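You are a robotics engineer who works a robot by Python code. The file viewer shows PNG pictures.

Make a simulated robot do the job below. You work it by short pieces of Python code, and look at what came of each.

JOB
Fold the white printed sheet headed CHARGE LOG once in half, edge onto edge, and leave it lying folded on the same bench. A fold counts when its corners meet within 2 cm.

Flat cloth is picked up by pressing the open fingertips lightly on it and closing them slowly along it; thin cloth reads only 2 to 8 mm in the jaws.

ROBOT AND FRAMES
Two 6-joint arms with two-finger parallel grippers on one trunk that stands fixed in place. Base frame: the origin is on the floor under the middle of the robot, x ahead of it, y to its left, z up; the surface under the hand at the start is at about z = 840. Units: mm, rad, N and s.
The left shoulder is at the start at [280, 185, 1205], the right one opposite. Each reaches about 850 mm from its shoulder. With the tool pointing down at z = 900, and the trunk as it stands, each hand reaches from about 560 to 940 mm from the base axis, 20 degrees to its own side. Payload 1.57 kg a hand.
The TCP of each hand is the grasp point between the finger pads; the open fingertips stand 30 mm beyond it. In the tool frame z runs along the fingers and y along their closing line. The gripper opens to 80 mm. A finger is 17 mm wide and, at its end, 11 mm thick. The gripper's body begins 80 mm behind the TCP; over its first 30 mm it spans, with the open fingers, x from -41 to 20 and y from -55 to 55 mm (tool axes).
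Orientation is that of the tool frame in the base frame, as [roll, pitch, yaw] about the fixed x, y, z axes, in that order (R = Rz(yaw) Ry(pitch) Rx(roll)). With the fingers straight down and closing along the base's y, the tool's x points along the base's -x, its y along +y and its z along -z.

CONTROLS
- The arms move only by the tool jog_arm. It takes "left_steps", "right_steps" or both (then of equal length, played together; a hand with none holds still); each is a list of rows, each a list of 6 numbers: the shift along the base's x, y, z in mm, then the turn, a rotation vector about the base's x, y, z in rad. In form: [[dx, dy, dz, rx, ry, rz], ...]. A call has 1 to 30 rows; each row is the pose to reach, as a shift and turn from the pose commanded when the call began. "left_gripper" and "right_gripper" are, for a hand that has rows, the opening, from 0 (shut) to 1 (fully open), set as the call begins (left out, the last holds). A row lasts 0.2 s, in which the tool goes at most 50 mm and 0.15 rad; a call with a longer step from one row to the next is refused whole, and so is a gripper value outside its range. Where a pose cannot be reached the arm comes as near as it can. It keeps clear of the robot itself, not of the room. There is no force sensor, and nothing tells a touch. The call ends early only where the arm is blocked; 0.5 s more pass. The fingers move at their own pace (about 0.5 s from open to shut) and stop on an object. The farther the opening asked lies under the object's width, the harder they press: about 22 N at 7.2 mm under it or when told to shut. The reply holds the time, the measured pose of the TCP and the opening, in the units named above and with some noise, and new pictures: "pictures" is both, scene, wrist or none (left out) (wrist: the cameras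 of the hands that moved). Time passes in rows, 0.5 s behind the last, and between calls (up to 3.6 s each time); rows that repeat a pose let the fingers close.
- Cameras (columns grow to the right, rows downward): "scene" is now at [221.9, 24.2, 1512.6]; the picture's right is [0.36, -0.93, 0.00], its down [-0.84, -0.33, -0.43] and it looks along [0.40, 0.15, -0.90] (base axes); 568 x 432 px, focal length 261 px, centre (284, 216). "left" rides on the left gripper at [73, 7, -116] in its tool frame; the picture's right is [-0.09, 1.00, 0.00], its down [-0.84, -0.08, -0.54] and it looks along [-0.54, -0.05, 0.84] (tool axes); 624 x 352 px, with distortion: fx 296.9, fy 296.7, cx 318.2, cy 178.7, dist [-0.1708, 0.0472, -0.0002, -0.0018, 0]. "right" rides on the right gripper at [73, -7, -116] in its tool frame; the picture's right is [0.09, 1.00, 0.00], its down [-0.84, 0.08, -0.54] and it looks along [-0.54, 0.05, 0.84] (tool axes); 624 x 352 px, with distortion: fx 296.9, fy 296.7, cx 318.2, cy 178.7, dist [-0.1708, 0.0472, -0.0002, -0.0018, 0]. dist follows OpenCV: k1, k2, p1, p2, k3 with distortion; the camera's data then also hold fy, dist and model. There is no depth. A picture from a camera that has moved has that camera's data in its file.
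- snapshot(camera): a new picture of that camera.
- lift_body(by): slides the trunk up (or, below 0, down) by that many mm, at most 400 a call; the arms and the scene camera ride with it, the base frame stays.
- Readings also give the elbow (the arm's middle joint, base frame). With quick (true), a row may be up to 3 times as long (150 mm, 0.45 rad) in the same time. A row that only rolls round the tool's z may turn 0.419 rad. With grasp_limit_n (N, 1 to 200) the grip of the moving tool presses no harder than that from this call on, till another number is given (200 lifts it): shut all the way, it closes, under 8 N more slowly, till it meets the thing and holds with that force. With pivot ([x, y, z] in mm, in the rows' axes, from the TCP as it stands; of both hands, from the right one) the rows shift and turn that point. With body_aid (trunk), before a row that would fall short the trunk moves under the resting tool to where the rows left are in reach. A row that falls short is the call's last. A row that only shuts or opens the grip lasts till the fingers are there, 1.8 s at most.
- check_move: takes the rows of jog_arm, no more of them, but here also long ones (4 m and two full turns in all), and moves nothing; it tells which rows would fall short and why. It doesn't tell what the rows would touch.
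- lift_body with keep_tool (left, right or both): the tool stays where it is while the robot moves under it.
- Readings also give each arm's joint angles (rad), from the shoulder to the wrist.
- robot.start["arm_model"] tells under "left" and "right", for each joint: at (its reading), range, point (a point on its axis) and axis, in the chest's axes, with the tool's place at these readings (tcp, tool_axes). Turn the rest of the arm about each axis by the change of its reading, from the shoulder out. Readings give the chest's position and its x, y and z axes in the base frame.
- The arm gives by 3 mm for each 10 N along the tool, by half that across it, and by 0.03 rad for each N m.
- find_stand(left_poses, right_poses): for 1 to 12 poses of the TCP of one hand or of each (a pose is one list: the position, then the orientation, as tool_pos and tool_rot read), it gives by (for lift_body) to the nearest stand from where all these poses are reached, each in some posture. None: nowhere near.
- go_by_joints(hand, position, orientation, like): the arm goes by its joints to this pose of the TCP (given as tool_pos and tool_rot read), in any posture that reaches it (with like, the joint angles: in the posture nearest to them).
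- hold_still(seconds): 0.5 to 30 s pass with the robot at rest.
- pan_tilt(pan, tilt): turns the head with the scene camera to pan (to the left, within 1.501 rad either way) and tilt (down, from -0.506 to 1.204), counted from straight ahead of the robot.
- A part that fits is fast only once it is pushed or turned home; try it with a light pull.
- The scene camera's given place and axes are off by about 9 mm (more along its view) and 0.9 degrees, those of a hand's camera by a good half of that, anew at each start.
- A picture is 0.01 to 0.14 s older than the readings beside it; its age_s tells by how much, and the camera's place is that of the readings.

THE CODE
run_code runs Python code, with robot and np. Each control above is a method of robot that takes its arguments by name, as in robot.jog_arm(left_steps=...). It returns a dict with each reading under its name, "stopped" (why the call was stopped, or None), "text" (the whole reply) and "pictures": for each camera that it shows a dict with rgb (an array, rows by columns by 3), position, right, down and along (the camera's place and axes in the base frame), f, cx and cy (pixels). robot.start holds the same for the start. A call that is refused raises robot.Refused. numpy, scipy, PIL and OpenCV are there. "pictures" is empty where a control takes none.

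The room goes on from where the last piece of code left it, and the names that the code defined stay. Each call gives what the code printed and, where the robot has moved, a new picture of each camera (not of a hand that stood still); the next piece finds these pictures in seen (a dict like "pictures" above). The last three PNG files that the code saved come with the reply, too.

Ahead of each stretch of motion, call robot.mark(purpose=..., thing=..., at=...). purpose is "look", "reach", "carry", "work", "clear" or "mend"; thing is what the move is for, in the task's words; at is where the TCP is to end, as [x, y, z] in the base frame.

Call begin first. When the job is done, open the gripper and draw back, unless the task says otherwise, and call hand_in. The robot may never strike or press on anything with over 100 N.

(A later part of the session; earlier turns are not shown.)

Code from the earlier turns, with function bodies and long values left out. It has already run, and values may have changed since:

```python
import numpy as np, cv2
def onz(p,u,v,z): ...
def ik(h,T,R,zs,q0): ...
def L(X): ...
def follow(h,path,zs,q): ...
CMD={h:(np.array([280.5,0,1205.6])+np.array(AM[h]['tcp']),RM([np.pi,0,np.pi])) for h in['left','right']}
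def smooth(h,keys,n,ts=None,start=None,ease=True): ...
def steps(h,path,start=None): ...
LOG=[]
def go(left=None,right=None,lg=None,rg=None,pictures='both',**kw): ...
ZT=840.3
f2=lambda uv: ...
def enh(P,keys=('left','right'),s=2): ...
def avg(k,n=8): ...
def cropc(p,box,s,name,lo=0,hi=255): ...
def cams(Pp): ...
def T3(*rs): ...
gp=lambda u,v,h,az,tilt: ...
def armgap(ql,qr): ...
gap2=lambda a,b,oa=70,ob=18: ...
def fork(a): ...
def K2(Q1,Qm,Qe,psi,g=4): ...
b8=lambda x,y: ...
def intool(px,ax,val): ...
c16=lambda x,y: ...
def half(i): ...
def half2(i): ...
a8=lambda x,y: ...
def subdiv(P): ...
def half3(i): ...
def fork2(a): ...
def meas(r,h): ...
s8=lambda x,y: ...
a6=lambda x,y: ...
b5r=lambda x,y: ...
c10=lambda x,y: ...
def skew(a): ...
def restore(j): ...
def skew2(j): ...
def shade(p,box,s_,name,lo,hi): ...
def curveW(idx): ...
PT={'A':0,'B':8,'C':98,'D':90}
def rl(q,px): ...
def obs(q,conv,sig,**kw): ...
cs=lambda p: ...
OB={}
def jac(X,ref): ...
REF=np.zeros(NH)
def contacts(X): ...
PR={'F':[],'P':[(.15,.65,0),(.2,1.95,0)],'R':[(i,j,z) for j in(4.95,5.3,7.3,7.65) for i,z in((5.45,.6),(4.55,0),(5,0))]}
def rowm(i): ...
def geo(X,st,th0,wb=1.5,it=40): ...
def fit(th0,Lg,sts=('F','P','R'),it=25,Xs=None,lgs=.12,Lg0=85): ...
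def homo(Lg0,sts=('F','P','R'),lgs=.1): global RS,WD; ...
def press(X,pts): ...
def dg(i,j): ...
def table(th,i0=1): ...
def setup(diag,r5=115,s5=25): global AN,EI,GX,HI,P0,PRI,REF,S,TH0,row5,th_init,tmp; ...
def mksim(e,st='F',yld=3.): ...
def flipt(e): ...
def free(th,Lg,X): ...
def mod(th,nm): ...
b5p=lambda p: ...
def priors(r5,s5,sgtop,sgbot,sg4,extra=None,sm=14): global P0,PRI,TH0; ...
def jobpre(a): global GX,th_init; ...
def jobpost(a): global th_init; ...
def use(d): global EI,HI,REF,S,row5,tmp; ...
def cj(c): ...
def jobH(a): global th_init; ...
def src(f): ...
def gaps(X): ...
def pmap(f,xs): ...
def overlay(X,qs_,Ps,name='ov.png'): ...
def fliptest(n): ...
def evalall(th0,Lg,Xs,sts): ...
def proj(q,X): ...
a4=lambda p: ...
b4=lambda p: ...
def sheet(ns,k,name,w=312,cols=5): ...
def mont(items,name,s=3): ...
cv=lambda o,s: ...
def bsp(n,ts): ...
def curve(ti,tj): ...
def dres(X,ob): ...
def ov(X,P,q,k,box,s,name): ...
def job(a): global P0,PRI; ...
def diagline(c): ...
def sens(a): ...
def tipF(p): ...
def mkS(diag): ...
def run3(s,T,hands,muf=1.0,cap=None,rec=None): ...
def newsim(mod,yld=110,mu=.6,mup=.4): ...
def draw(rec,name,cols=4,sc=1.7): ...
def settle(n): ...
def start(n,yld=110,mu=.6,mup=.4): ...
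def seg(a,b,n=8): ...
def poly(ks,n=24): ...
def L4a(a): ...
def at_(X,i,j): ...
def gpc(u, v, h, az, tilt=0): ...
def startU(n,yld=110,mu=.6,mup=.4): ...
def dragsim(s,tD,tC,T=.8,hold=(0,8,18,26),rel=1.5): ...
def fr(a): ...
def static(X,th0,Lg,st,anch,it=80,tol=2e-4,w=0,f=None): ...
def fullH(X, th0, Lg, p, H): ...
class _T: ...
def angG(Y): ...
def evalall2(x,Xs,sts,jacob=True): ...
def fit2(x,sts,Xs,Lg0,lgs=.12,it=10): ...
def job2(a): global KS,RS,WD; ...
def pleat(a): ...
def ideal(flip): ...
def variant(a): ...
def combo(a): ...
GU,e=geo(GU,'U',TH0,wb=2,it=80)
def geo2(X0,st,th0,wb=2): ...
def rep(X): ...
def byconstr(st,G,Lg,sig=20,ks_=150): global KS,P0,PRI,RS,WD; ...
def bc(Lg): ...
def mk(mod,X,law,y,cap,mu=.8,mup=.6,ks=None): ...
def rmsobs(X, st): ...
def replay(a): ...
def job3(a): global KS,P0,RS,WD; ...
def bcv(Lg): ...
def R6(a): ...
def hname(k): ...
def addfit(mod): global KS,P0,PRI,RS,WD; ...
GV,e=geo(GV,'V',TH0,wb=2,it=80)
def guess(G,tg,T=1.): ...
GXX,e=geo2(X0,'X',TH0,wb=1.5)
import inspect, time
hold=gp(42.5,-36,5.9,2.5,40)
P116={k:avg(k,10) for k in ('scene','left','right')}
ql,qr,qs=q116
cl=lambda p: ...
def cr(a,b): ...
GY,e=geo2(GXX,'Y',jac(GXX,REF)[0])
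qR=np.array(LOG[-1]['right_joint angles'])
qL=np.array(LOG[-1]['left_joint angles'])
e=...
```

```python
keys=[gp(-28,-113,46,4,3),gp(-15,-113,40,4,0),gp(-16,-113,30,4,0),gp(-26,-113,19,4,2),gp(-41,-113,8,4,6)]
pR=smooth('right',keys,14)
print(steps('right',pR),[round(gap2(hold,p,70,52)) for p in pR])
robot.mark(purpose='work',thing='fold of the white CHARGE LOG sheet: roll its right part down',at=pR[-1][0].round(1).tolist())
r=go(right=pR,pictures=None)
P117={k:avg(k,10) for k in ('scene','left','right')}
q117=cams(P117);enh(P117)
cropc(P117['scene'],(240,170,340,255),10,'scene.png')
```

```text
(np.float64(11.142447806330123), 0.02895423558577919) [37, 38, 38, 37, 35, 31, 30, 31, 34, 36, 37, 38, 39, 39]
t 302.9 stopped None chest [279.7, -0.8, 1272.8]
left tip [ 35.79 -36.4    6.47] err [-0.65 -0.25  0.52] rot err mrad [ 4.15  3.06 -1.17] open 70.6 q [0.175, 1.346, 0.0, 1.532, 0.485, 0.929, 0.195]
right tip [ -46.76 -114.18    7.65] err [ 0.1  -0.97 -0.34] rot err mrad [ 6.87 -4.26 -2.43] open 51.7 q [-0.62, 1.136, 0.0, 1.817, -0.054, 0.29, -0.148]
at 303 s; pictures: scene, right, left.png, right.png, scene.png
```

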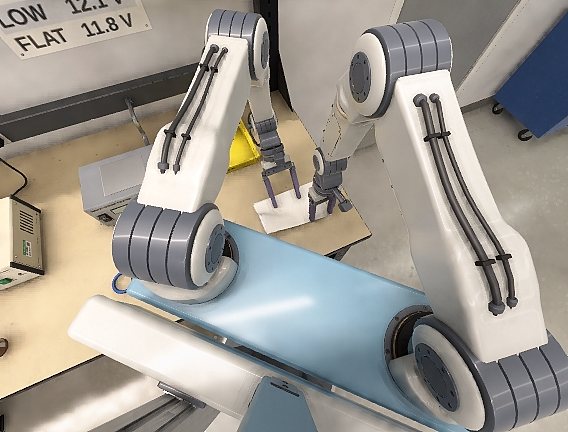

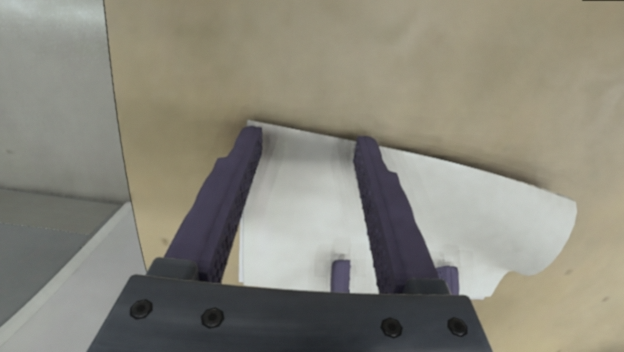

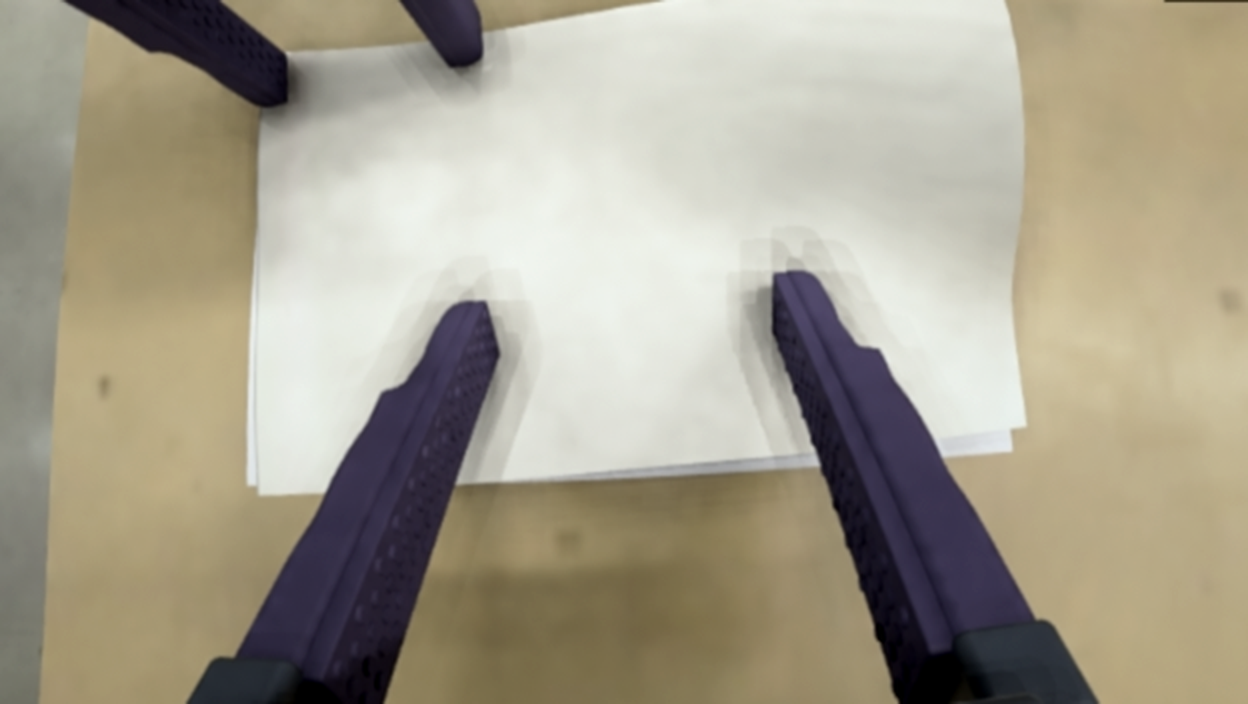

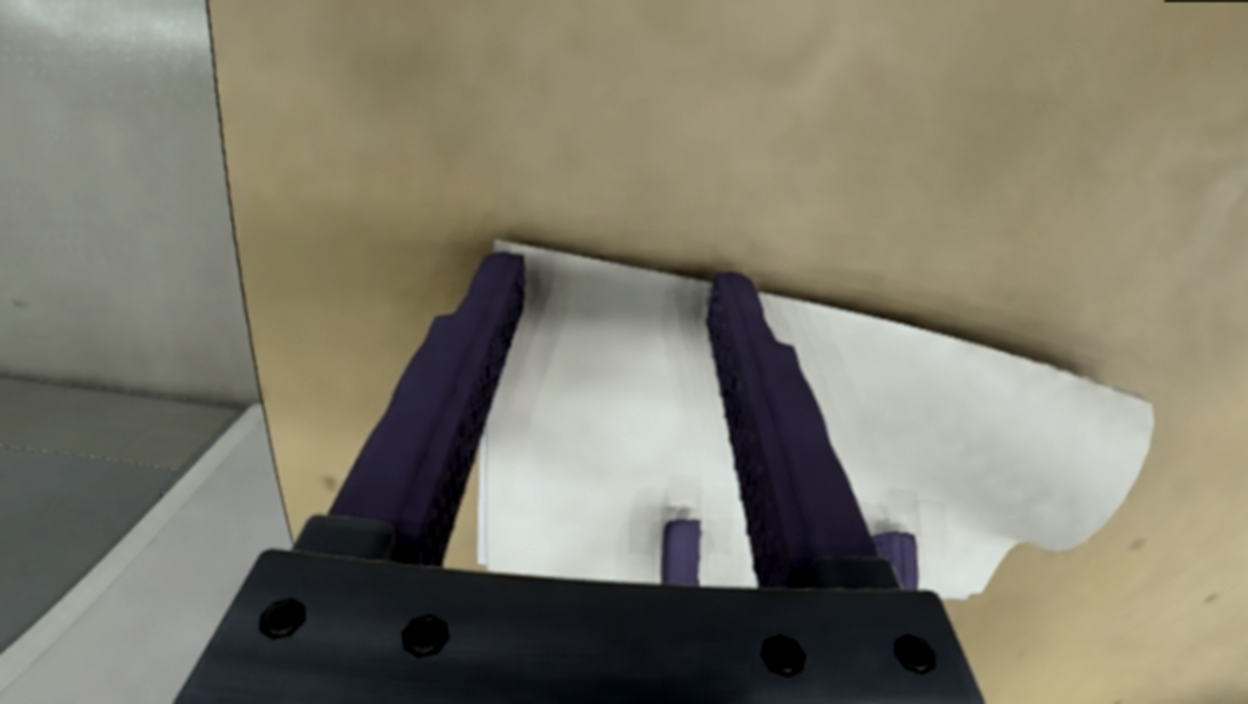

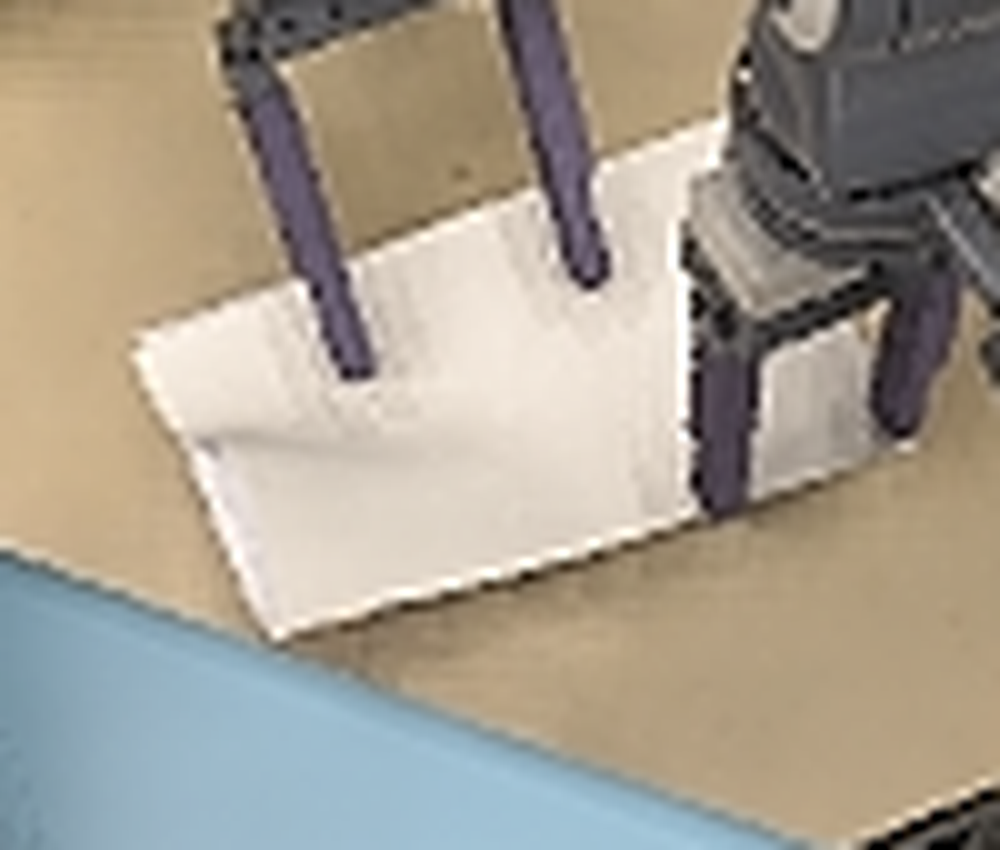

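```python
ql,qr,qs=q117
print('fr',T3((qr,f2((497,241))),(qs,cs((915,445)))), L(onz(qr,*f2((497,241)),ZT+8)))
print('fl',T3((qr,f2((1150,404))),(qs,cs((272,640)))))
for n,p,h in (('B',(247,485),0),('C',(258,495),2),('A',(1012,452),0),('D',(1026,427),8)): print(n,np.round(L(onz(ql,*f2(p),ZT+h)),1))
for p in ((600,260),(700,279),(800,300),(900,322),(1000,351),(1100,385)): print(np.round(L(onz(qr,*f2(p),ZT+8)),1),np.round(L(onz(qr,*f2(p),ZT+20)),1))
for p in ((300,51),(400,44),(500,28),(600,10)): print('l',np.round(L(onz(ql,*f2(p),ZT+8)),1))
cropc(P117['right'],(220,100,600,310),4,'right.png',60,240)
```

```text
fr (array([ -54. , -151. ,    0.6]), [0.1, 0.1]) [ -56.21 -149.65    8.  ]
fl (array([-45.9,  62.8,  23.4]), [2.6, 2.6])
B [  77.2 -150.8    0. ]
C [  79.9 -145.4    2. ]
A [75.  64.1  0. ]
D [68.4 63.9  8. ]
[ -55.  -120.9    8. ] [ -58.9 -120.9   20. ]
[-53.9 -92.2   8. ] [-57.8 -94.5  20. ]
[-52.4 -61.9   8. ] [-56.5 -66.4  20. ]
[-50.7 -28.7   8. ] [-54.9 -35.7  20. ]
[-46.8  10.1   8. ] [-51.3   0.1  20. ]
[-40.6  56.8   8. ] [-45.6  43.3  20. ]
l [ -55.4 -136.7    8. ]
l [ -52.2 -102.7    8. ]
l [-53.3 -71.6   8. ]
l [-56.2 -41.9   8. ]
at 303 s; pictures: right.png
```

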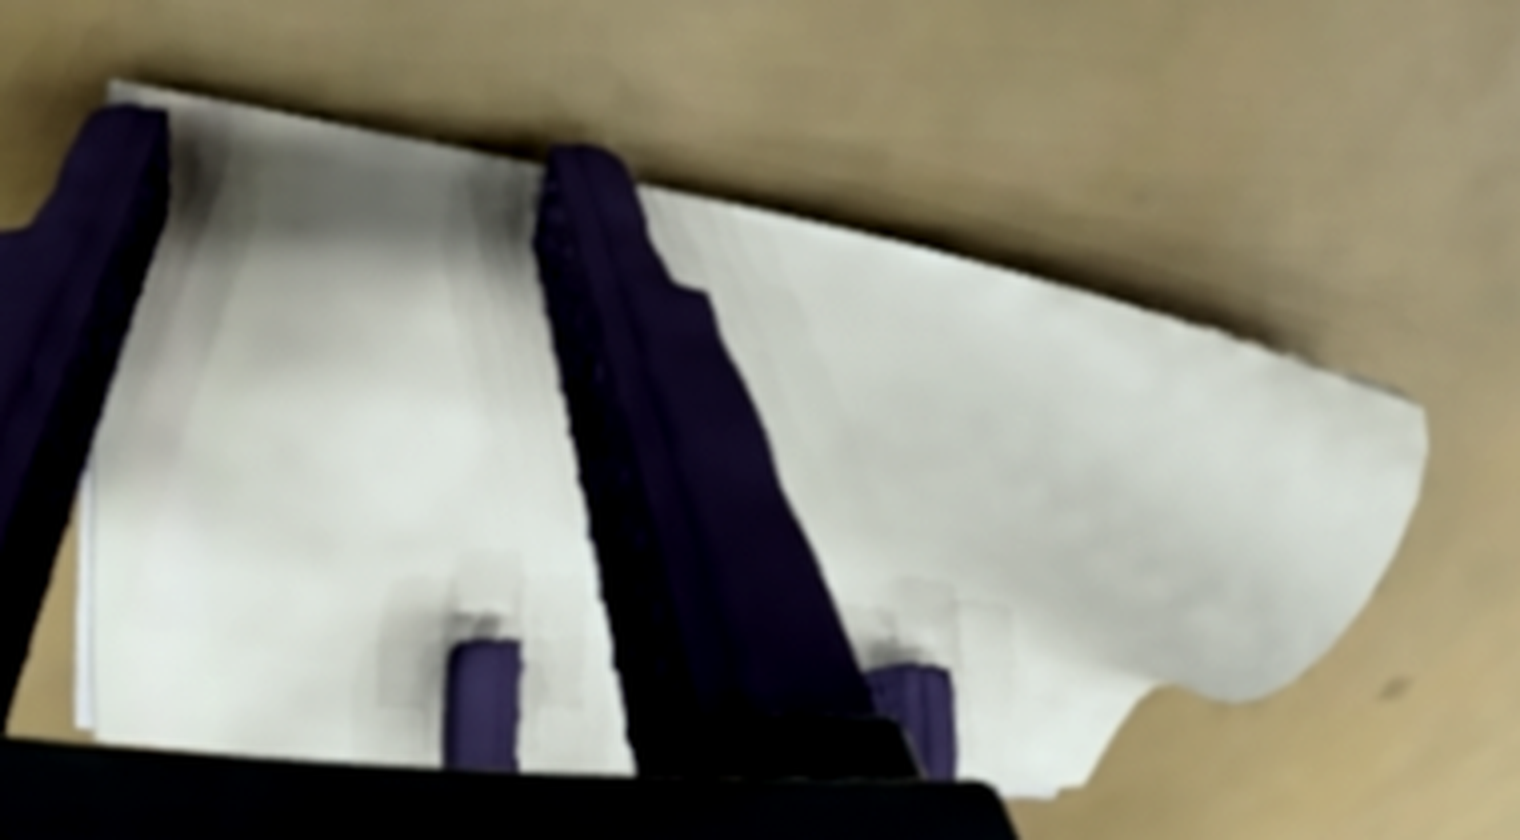

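```python
tg=gp(-46.5,-111,3.5,2,7)
pR=smooth('right',[tg],4)+[tg]*6
robot.mark(purpose='work',thing='fold of the white CHARGE LOG sheet: crease its right part',at=tg[0].round(1).tolist())
r=go(right=pR,pictures=None)
P118={k:avg(k,10) for k in ('scene','left','right')}
q118=cams(P118);enh(P118)
cropc(P118['scene'],(240,170,340,255),10,'scene.png')
qR=np.array(LOG[-1]['right_joint angles']);qL=np.array(LOG[-1]['left_joint angles'])
for t in (7,0):
  for v in (-70,-40,0,25):
    p=gp(-46,v,4,1,t);q_,e=ik('right',p[0],p[1],1274.5,qR)
    print(t,v,round(gap2(hold,p,70,52)),np.round(q_,2),np.round(e,2),round(armgap(qL,q_)))
```

```text
t 305.0 stopped None chest [279.7, -0.8, 1272.8]
left tip [ 36.   -36.32   6.47] err [-0.44 -0.18  0.52] rot err mrad [ 4.15  3.06 -1.17] open 70.5 q [0.175, 1.344, 0.0, 1.532, 0.487, 0.929, 0.197]
right tip [ -54.06 -111.86    4.02] err [-1.56 -0.82  0.52] rot err mrad [6.55 0.08 5.35] open 51.7 q [-0.623, 1.147, 0.0, 1.813, -0.051, 0.304, -0.12]
7 -70 35 [-0.73  1.14  0.    1.82 -0.02  0.3  -0.02] 0.0 173
7 -40 35 [-0.81  1.15  0.    1.82  0.01  0.3   0.02] 0.0 150
7 0 34 [-0.9   1.15  0.    1.8   0.05  0.31  0.08] 0.0 121
7 25 33 [-0.96  1.15  0.    1.78  0.07  0.33  0.12] 0.0 103
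0 -70 56 [-0.73  1.12  0.    1.95 -0.    0.08 -0.04] 0.0 180
0 -40 56 [-0.81  1.12  0.    1.95 -0.    0.08  0.04] 0.0 156
0 0 55 [-0.92  1.12  0.    1.93 -0.    0.09  0.14] 0.0 125
0 25 55 [-0.98  1.12  0.    1.91 -0.    0.11  0.21] 0.0 107
at 305 s; pictures: scene, right, left.png, right.png, scene.png
```

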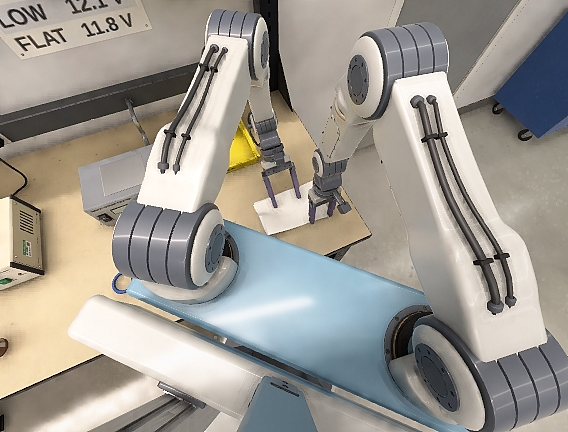

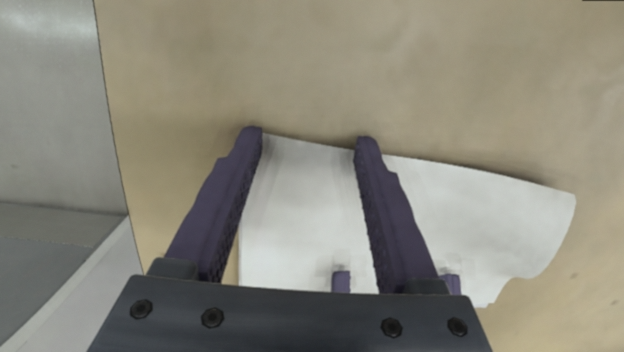

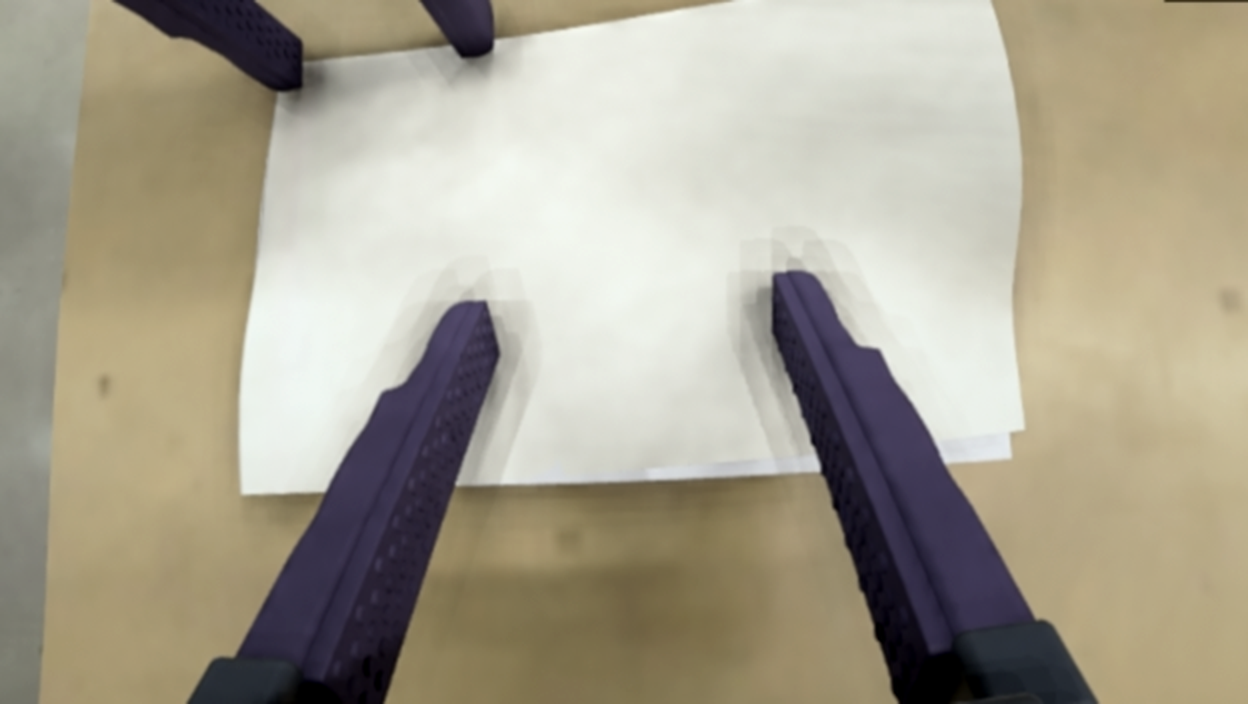

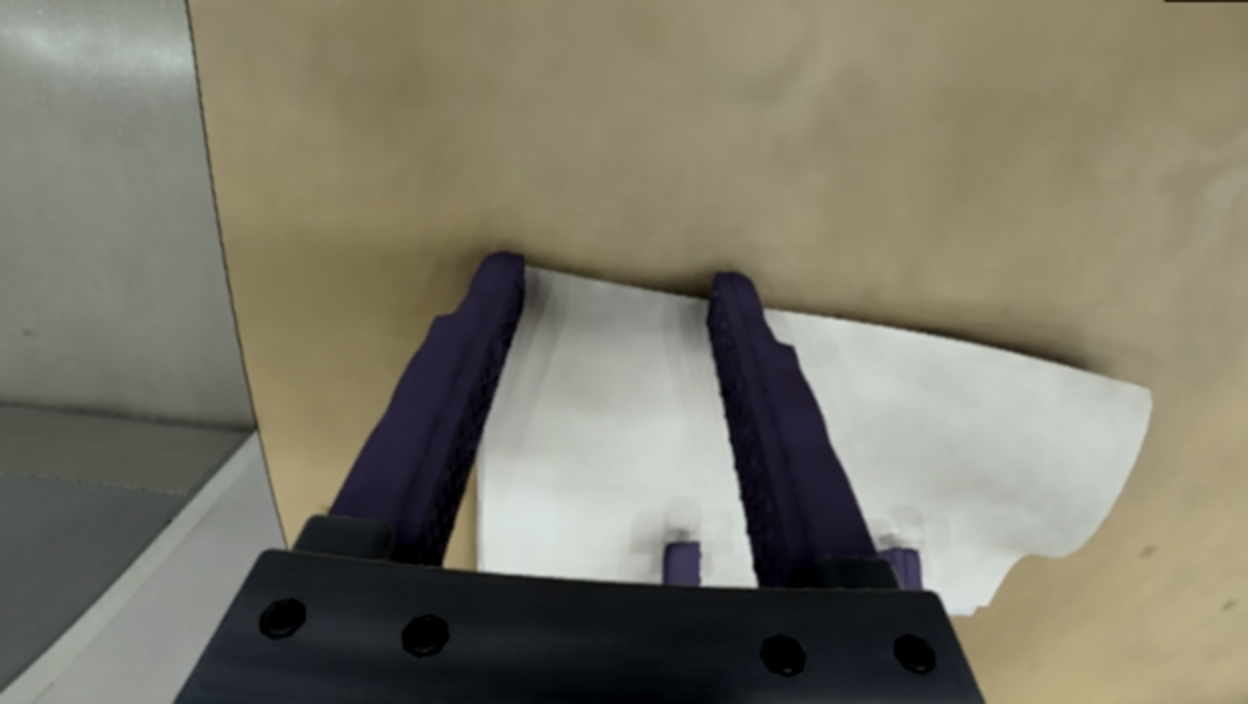

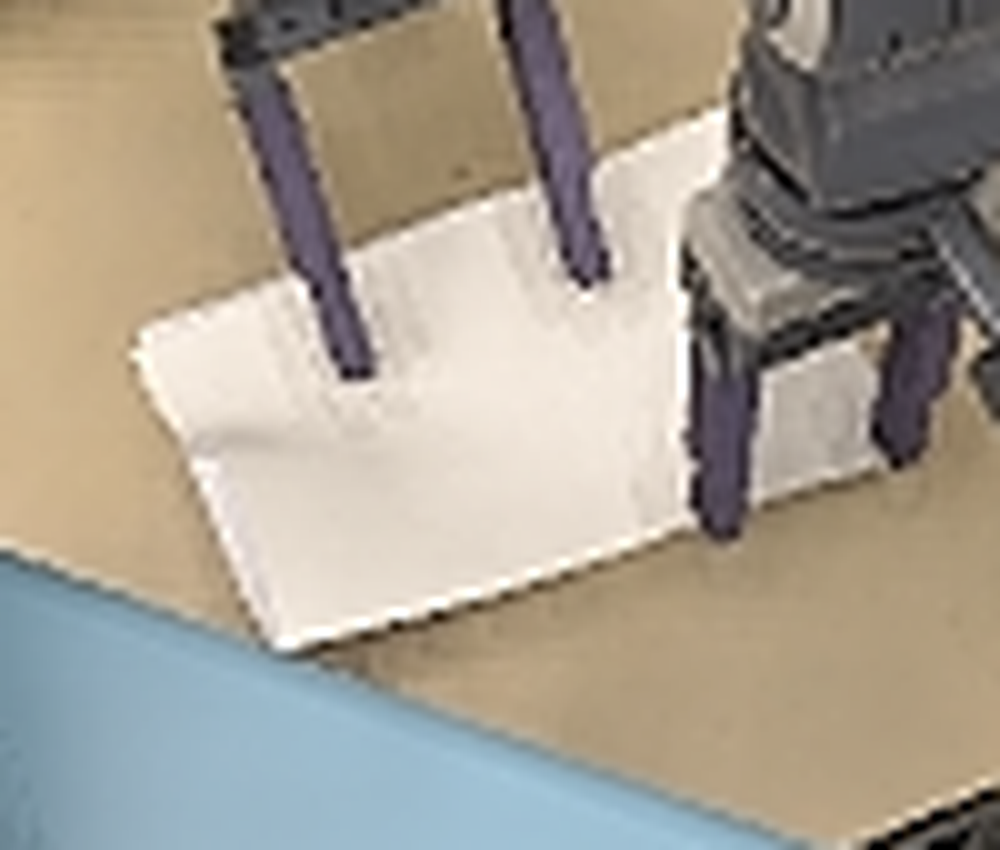

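```python
print('U');rep(GU);print('V');rep(GV)
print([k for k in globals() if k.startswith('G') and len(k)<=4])
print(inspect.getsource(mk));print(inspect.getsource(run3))
```

```text
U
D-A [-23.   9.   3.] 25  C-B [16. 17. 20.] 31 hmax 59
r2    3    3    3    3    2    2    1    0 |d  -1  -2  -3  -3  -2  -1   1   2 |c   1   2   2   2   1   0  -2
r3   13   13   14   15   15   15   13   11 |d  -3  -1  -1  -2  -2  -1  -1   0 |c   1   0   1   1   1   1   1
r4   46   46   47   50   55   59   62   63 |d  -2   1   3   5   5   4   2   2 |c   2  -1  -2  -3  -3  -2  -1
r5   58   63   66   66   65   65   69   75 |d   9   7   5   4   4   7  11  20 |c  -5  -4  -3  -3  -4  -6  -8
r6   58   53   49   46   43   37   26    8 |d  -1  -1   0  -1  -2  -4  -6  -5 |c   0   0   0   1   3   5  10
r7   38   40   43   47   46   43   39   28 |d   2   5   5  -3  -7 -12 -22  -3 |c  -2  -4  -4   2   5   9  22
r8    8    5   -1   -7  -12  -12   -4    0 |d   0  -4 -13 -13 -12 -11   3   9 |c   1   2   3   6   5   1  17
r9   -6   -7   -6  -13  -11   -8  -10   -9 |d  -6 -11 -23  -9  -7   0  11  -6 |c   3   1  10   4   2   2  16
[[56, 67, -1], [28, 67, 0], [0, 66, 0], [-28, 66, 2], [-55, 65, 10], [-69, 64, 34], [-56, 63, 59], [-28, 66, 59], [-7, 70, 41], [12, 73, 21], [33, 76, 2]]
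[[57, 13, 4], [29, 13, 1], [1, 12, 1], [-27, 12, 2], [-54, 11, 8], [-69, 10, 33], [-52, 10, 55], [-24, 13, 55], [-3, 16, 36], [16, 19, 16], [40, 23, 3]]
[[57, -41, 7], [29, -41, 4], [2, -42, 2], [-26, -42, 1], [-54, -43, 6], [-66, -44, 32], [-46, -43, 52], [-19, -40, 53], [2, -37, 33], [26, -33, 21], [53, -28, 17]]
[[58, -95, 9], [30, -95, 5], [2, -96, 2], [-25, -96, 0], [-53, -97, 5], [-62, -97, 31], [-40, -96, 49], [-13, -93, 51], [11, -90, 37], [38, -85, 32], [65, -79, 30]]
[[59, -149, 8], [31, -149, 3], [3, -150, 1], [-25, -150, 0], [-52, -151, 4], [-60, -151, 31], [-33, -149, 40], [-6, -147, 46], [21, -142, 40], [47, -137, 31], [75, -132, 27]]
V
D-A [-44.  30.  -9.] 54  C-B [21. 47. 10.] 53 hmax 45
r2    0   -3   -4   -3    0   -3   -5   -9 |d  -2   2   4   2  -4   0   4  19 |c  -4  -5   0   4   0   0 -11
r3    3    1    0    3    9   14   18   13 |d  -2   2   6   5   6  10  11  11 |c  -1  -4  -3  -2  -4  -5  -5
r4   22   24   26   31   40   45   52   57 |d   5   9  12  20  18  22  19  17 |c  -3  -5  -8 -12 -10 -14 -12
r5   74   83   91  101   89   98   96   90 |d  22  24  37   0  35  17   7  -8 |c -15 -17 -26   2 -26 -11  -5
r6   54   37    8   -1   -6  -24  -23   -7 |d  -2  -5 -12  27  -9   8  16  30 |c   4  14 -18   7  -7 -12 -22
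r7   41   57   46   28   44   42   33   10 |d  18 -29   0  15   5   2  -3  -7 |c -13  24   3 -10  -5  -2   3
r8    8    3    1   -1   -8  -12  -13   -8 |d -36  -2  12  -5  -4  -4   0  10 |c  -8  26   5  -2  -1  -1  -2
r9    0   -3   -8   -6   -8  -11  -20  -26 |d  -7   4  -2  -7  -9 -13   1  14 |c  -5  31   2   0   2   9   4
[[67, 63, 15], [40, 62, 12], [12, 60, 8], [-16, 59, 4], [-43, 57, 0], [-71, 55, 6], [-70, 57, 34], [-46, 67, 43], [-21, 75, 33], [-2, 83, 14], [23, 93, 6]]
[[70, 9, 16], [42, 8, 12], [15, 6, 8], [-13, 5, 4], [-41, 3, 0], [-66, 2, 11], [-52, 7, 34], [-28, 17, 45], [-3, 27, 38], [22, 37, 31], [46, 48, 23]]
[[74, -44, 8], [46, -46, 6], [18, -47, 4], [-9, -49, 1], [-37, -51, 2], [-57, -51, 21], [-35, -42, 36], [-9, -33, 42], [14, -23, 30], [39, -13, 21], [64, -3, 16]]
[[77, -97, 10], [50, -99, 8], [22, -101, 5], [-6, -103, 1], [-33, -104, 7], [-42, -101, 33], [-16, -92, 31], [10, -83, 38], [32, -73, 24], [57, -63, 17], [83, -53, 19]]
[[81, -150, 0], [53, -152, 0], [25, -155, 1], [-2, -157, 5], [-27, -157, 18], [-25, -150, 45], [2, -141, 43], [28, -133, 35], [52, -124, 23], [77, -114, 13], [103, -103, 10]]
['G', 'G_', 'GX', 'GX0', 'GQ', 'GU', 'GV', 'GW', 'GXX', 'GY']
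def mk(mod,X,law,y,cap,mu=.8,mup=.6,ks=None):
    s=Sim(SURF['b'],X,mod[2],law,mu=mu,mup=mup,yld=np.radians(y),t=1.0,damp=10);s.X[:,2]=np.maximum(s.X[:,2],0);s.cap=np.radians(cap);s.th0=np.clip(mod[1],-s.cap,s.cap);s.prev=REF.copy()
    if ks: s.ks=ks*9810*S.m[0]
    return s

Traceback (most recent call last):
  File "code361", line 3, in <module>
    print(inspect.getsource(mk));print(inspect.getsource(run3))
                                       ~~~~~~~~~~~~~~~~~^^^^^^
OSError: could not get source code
at 305 s; pictures: none, as the robot has not moved
```

```python
qR=np.array(LOG[-1]['right_joint angles']);qL=np.array(LOG[-1]['left_joint angles'])
keys=[gp(42,-35,22,2.5,41),gp(32,-22,52,2,44),gp(5,6,68,1,48),gp(-22,24,62,1,50)]
pL=smooth('left',keys,13)
fin=[gp(-35,25,35,1,50),gp(-44,25,15,1,50),gp(-47,25,10.4,1,50)]
print(steps('left',pL))
for p,(q_,e) in zip(pL+fin,follow('left',pL+fin,1274.5,qL)): print(round(gap2(p,CMD['right'],70,52)),round(armgap(q_,qR)),np.round(q_,2),np.round(e,2))
```

```text
(np.float64(11.665850150145248), 0.020965086177899914)
39 207 [0.18 1.33 0.   1.54 0.49 0.93 0.19] 0.0
42 207 [0.18 1.31 0.   1.56 0.48 0.95 0.19] 0.0
46 207 [0.19 1.29 0.   1.57 0.48 0.97 0.19] 0.0
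51 207 [0.19 1.27 0.   1.59 0.48 0.98 0.19] 0.0
52 207 [0.2  1.25 0.   1.62 0.47 0.99 0.18] 0.0
44 207 [0.21 1.23 0.   1.65 0.47 1.   0.17] 0.0
36 206 [0.22 1.22 0.   1.68 0.47 1.01 0.15] 0.0
28 206 [0.23 1.21 0.   1.71 0.46 1.01 0.13] 0.0
24 205 [0.24 1.21 0.   1.74 0.46 1.   0.11] 0.0
21 204 [0.25 1.21 0.   1.77 0.47 0.99 0.1 ] 0.0
23 203 [0.25 1.21 0.   1.8  0.47 0.98 0.08] 0.0
25 201 [0.25 1.22 0.   1.82 0.48 0.96 0.06] 0.0
28 200 [0.25 1.22 0.   1.83 0.48 0.95 0.05] 0.0
35 195 [0.24 1.3  0.   1.82 0.52 0.9  0.02] 0.0
35 194 [ 0.23  1.35  0.    1.8   0.55  0.86 -0.01] 0.0
34 193 [ 0.22  1.37  0.    1.8   0.56  0.86 -0.01] 0.0
at 305 s; pictures: none, as the robot has not moved
```

```python
keys=[gp(42,-35,22,2.5,41),gp(35,-16,50,2,44),gp(10,16,68,1,48),gp(-22,25,62,1,50)]
pL=smooth('left',keys,12)
print(steps('left',pL),[round(gap2(p,CMD['right'],70,52)) for p in pL])
robot.mark(purpose='reach',thing='left part of the fold of the white CHARGE LOG sheet',at=pL[-1][0].round(1).tolist())
r=go(left=pL[:2],pictures=None)
r=go(left=pL[2:],lg=0.62,pictures=None)
P119={k:avg(k,10) for k in ('scene','left','right')}
q119=cams(P119);enh(P119)
cropc(P119['scene'],(240,170,340,255),10,'scene.png')
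```

```text
(np.float64(13.220000658346372), 0.02217012885222706) [39, 43, 48, 53, 52, 43, 36, 33, 31, 29, 29, 29]
t 305.9 stopped None chest [279.9, -0.7, 1272.7]
left tip [ 34.77 -36.09  23.83] err [-1.26 -1.03  1.68] rot err mrad [ 8.83 -1.42  0.83] open 70.5 q [0.178, 1.304, 0.0, 1.56, 0.476, 0.951, 0.208]
right tip [ -53.85 -111.92    4.02] err [-1.35 -0.89  0.52] rot err mrad [6.55 0.08 5.35] open 51.7 q [-0.623, 1.147, 0.0, 1.813, -0.052, 0.304, -0.119]
t 308.6 stopped None chest [279.8, -0.7, 1272.8]
left tip [-28.32  24.06  61.58] err [-0.35 -0.92 -0.38] rot err mrad [ 8.14 -1.47  2.97] open 49.5 q [0.253, 1.22, 0.0, 1.838, 0.48, 0.942, 0.063]
right tip [ -53.92 -111.85    4.02] err [-1.42 -0.82  0.52] rot err mrad [6.55 0.08 5.35] open 51.7 q [-0.623, 1.147, 0.0, 1.813, -0.052, 0.304, -0.119]
at 309 s; pictures: scene, left, left.png, right.png, scene.png
```

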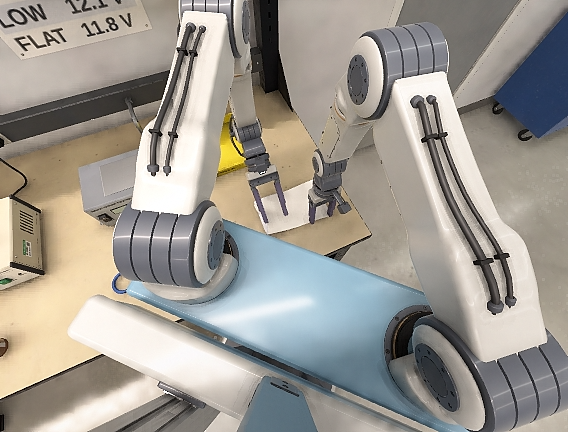

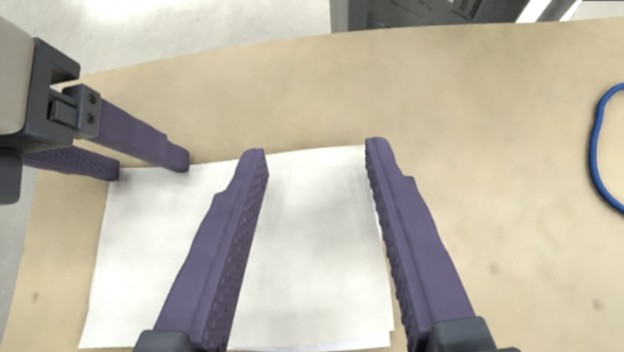

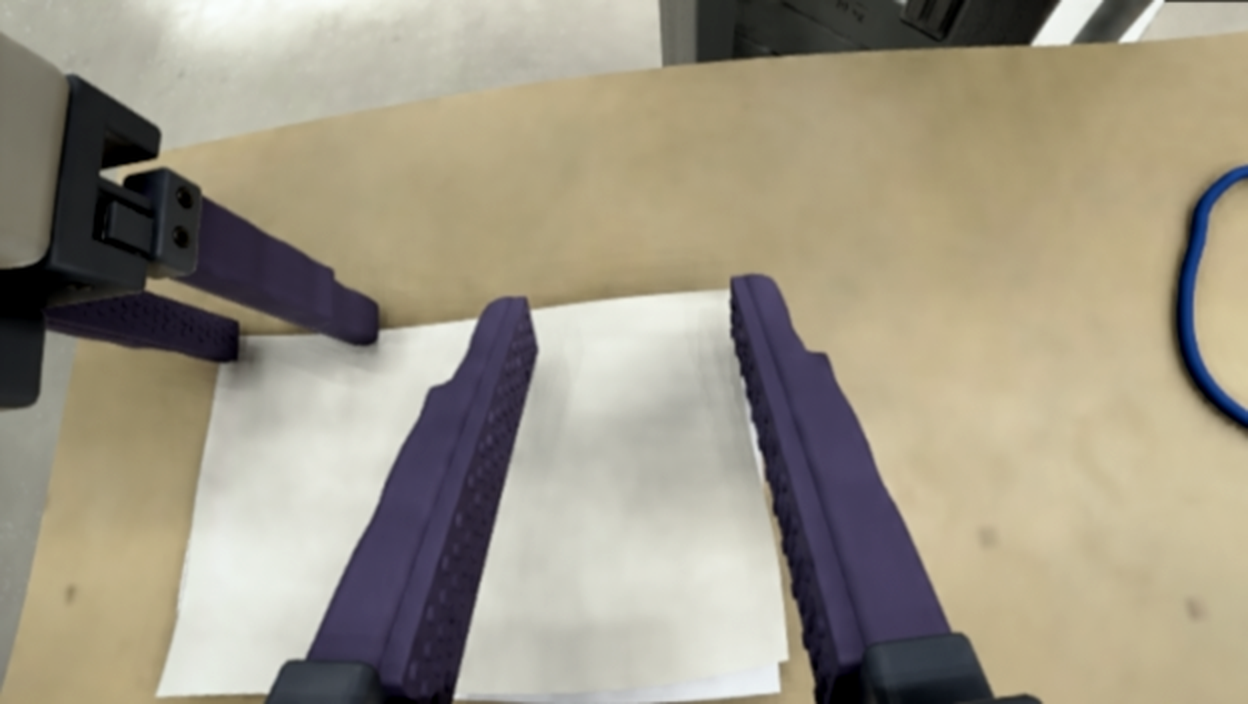

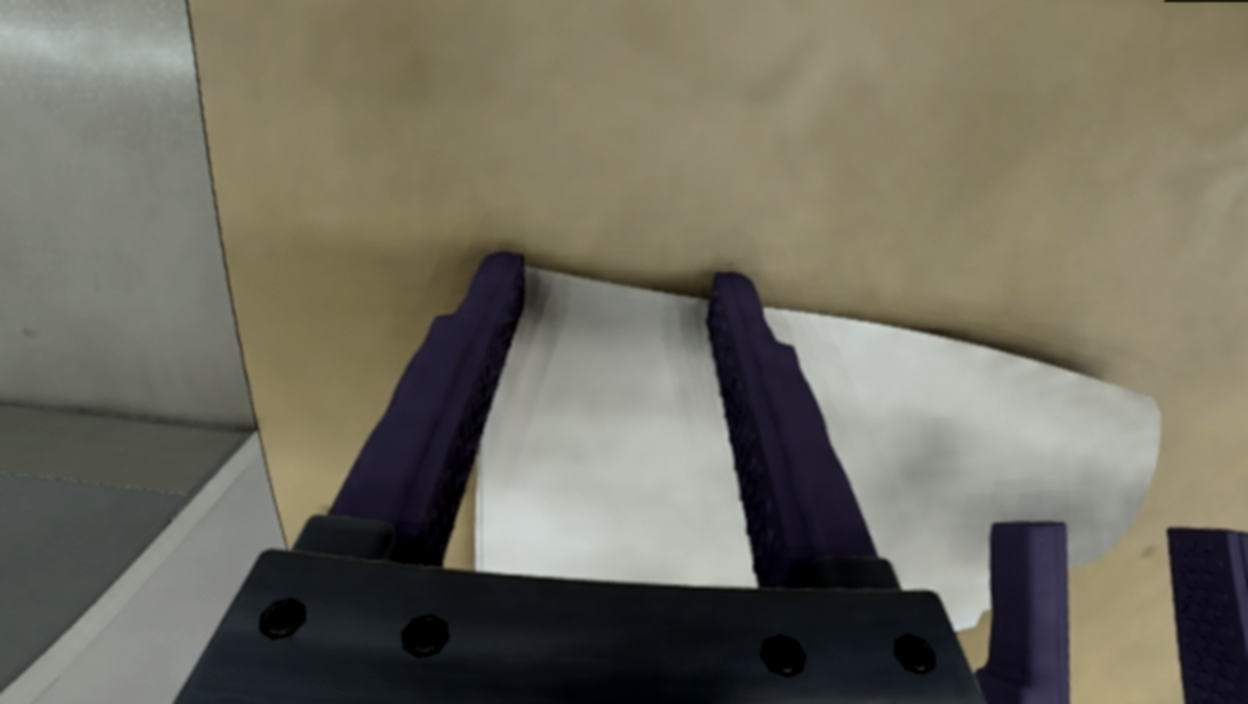

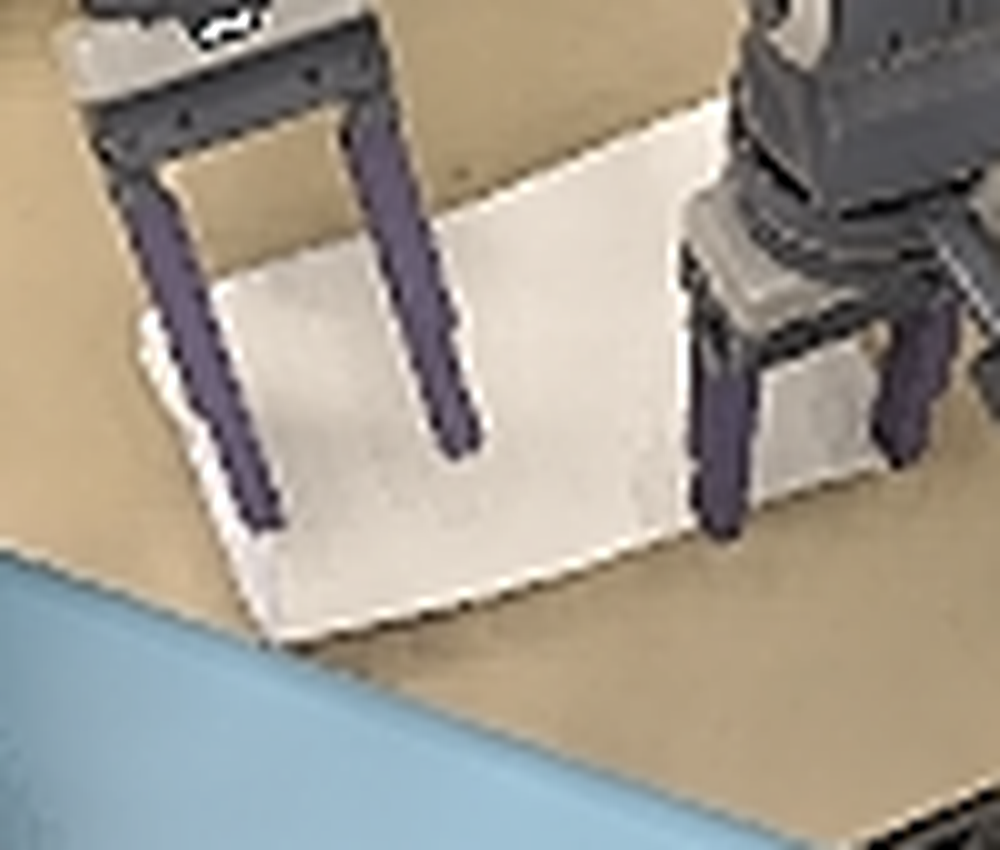

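```python
ql,qr,qs=q119
print('fl',T3((qr,f2((1155,399))),(qs,cs((283,642)))))
for n,p,h in (('C',(157,696),10),('A',(780,692),0),('A',(780,692),5),('D',(788,660),8)): print(n,np.round(L(onz(ql,*f2(p),ZT+h)),1))
for p in ((260,336),(400,328),(460,320),(540,308),(620,297),(720,290)): print('l',np.round(L(onz(ql,*f2(p),ZT+3)),1),np.round(L(onz(ql,*f2(p),ZT+12)),1),np.round(L(onz(ql,*f2(p),ZT+22)),1))
for p in ((540,270),(690,296),(800,311),(900,327),(1000,349),(1100,379)): print(np.round(L(onz(qr,*f2(p),ZT+3)),1),np.round(L(onz(qr,*f2(p),ZT+12)),1),np.round(L(onz(qr,*f2(p),ZT+22)),1))
```

```text
fl (array([-47.3,  59.7,  21. ]), [2.0, 2.0])
C [  79.4 -153.4   10. ]
A [78.8 61.9  0. ]
A [77.5 61.2  5. ]
D [67.2 64.   8. ]
l [ -55.4 -130.7    3. ] [ -51.8 -123.4   12. ] [ -47.8 -115.2   22. ]
l [-53.6 -68.3   3. ] [-50.1 -63.7  12. ] [-46.1 -58.6  22. ]
l [-54.8 -44.1   3. ] [-51.2 -40.6  12. ] [-47.2 -36.8  22. ]
l [-57.  -13.3   3. ] [-53.3 -11.2  12. ] [-49.2  -8.9  22. ]
l [-58.9  16.5   3. ] [-55.2  17.3  12. ] [-51.   18.1  22. ]
l [-58.8  53.1   3. ] [-55.1  52.3  12. ] [-50.9  51.3  22. ]
[ -54.1 -137.2    3. ] [ -57.1 -136.2   12. ] [ -60.4 -135.2   22. ]
[-51.7 -94.3   3. ] [-54.9 -95.7  12. ] [-58.4 -97.4  22. ]
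[-51.5 -61.2   3. ] [-54.6 -64.5  12. ] [-58.1 -68.2  22. ]
[-50.7 -28.4   3. ] [-53.9 -33.6  12. ] [-57.4 -39.4  22. ]
[-48.    9.2   3. ] [-51.3   1.9  12. ] [-55.   -6.2  22. ]
[-42.2  54.5   3. ] [-45.8  44.6  12. ] [-49.9  33.7  22. ]
at 309 s; pictures: none, as the robot has not moved
```

```python
tgL=gp(-46.5,24.5,10.6,1,50)
keys=[gp(-33,25,43,1,50),gp(-40,25,29,1,50),gp(-44.5,24.7,18,1,50),tgL]
pL=smooth('left',keys,11)+[tgL]*6
robot.mark(purpose='work',thing='fold of the white CHARGE LOG sheet: crease its left part',at=tgL[0].round(1).tolist())
r=go(left=pL,pictures=None)
P120={k:avg(k,10) for k in ('scene','left','right')}
q120=cams(P120);enh(P120)
cropc(P120['scene'],(240,170,340,255),10,'scene.png')
```

```text
t 312.2 stopped None chest [279.8, -0.7, 1272.8]
left tip [-51.45  23.96  11.18] err [ 1.02 -0.52  0.62] rot err mrad [ 8.14 -1.47  2.97] open 49.5 q [0.22, 1.361, 0.0, 1.792, 0.55, 0.859, 0.003]
right tip [ -53.92 -111.85    4.12] err [-1.42 -0.82  0.62] rot err mrad [6.55 0.08 5.35] open 51.7 q [-0.623, 1.147, 0.0, 1.813, -0.054, 0.304, -0.117]
at 312 s; pictures: scene, left, left.png, right.png, scene.png
```

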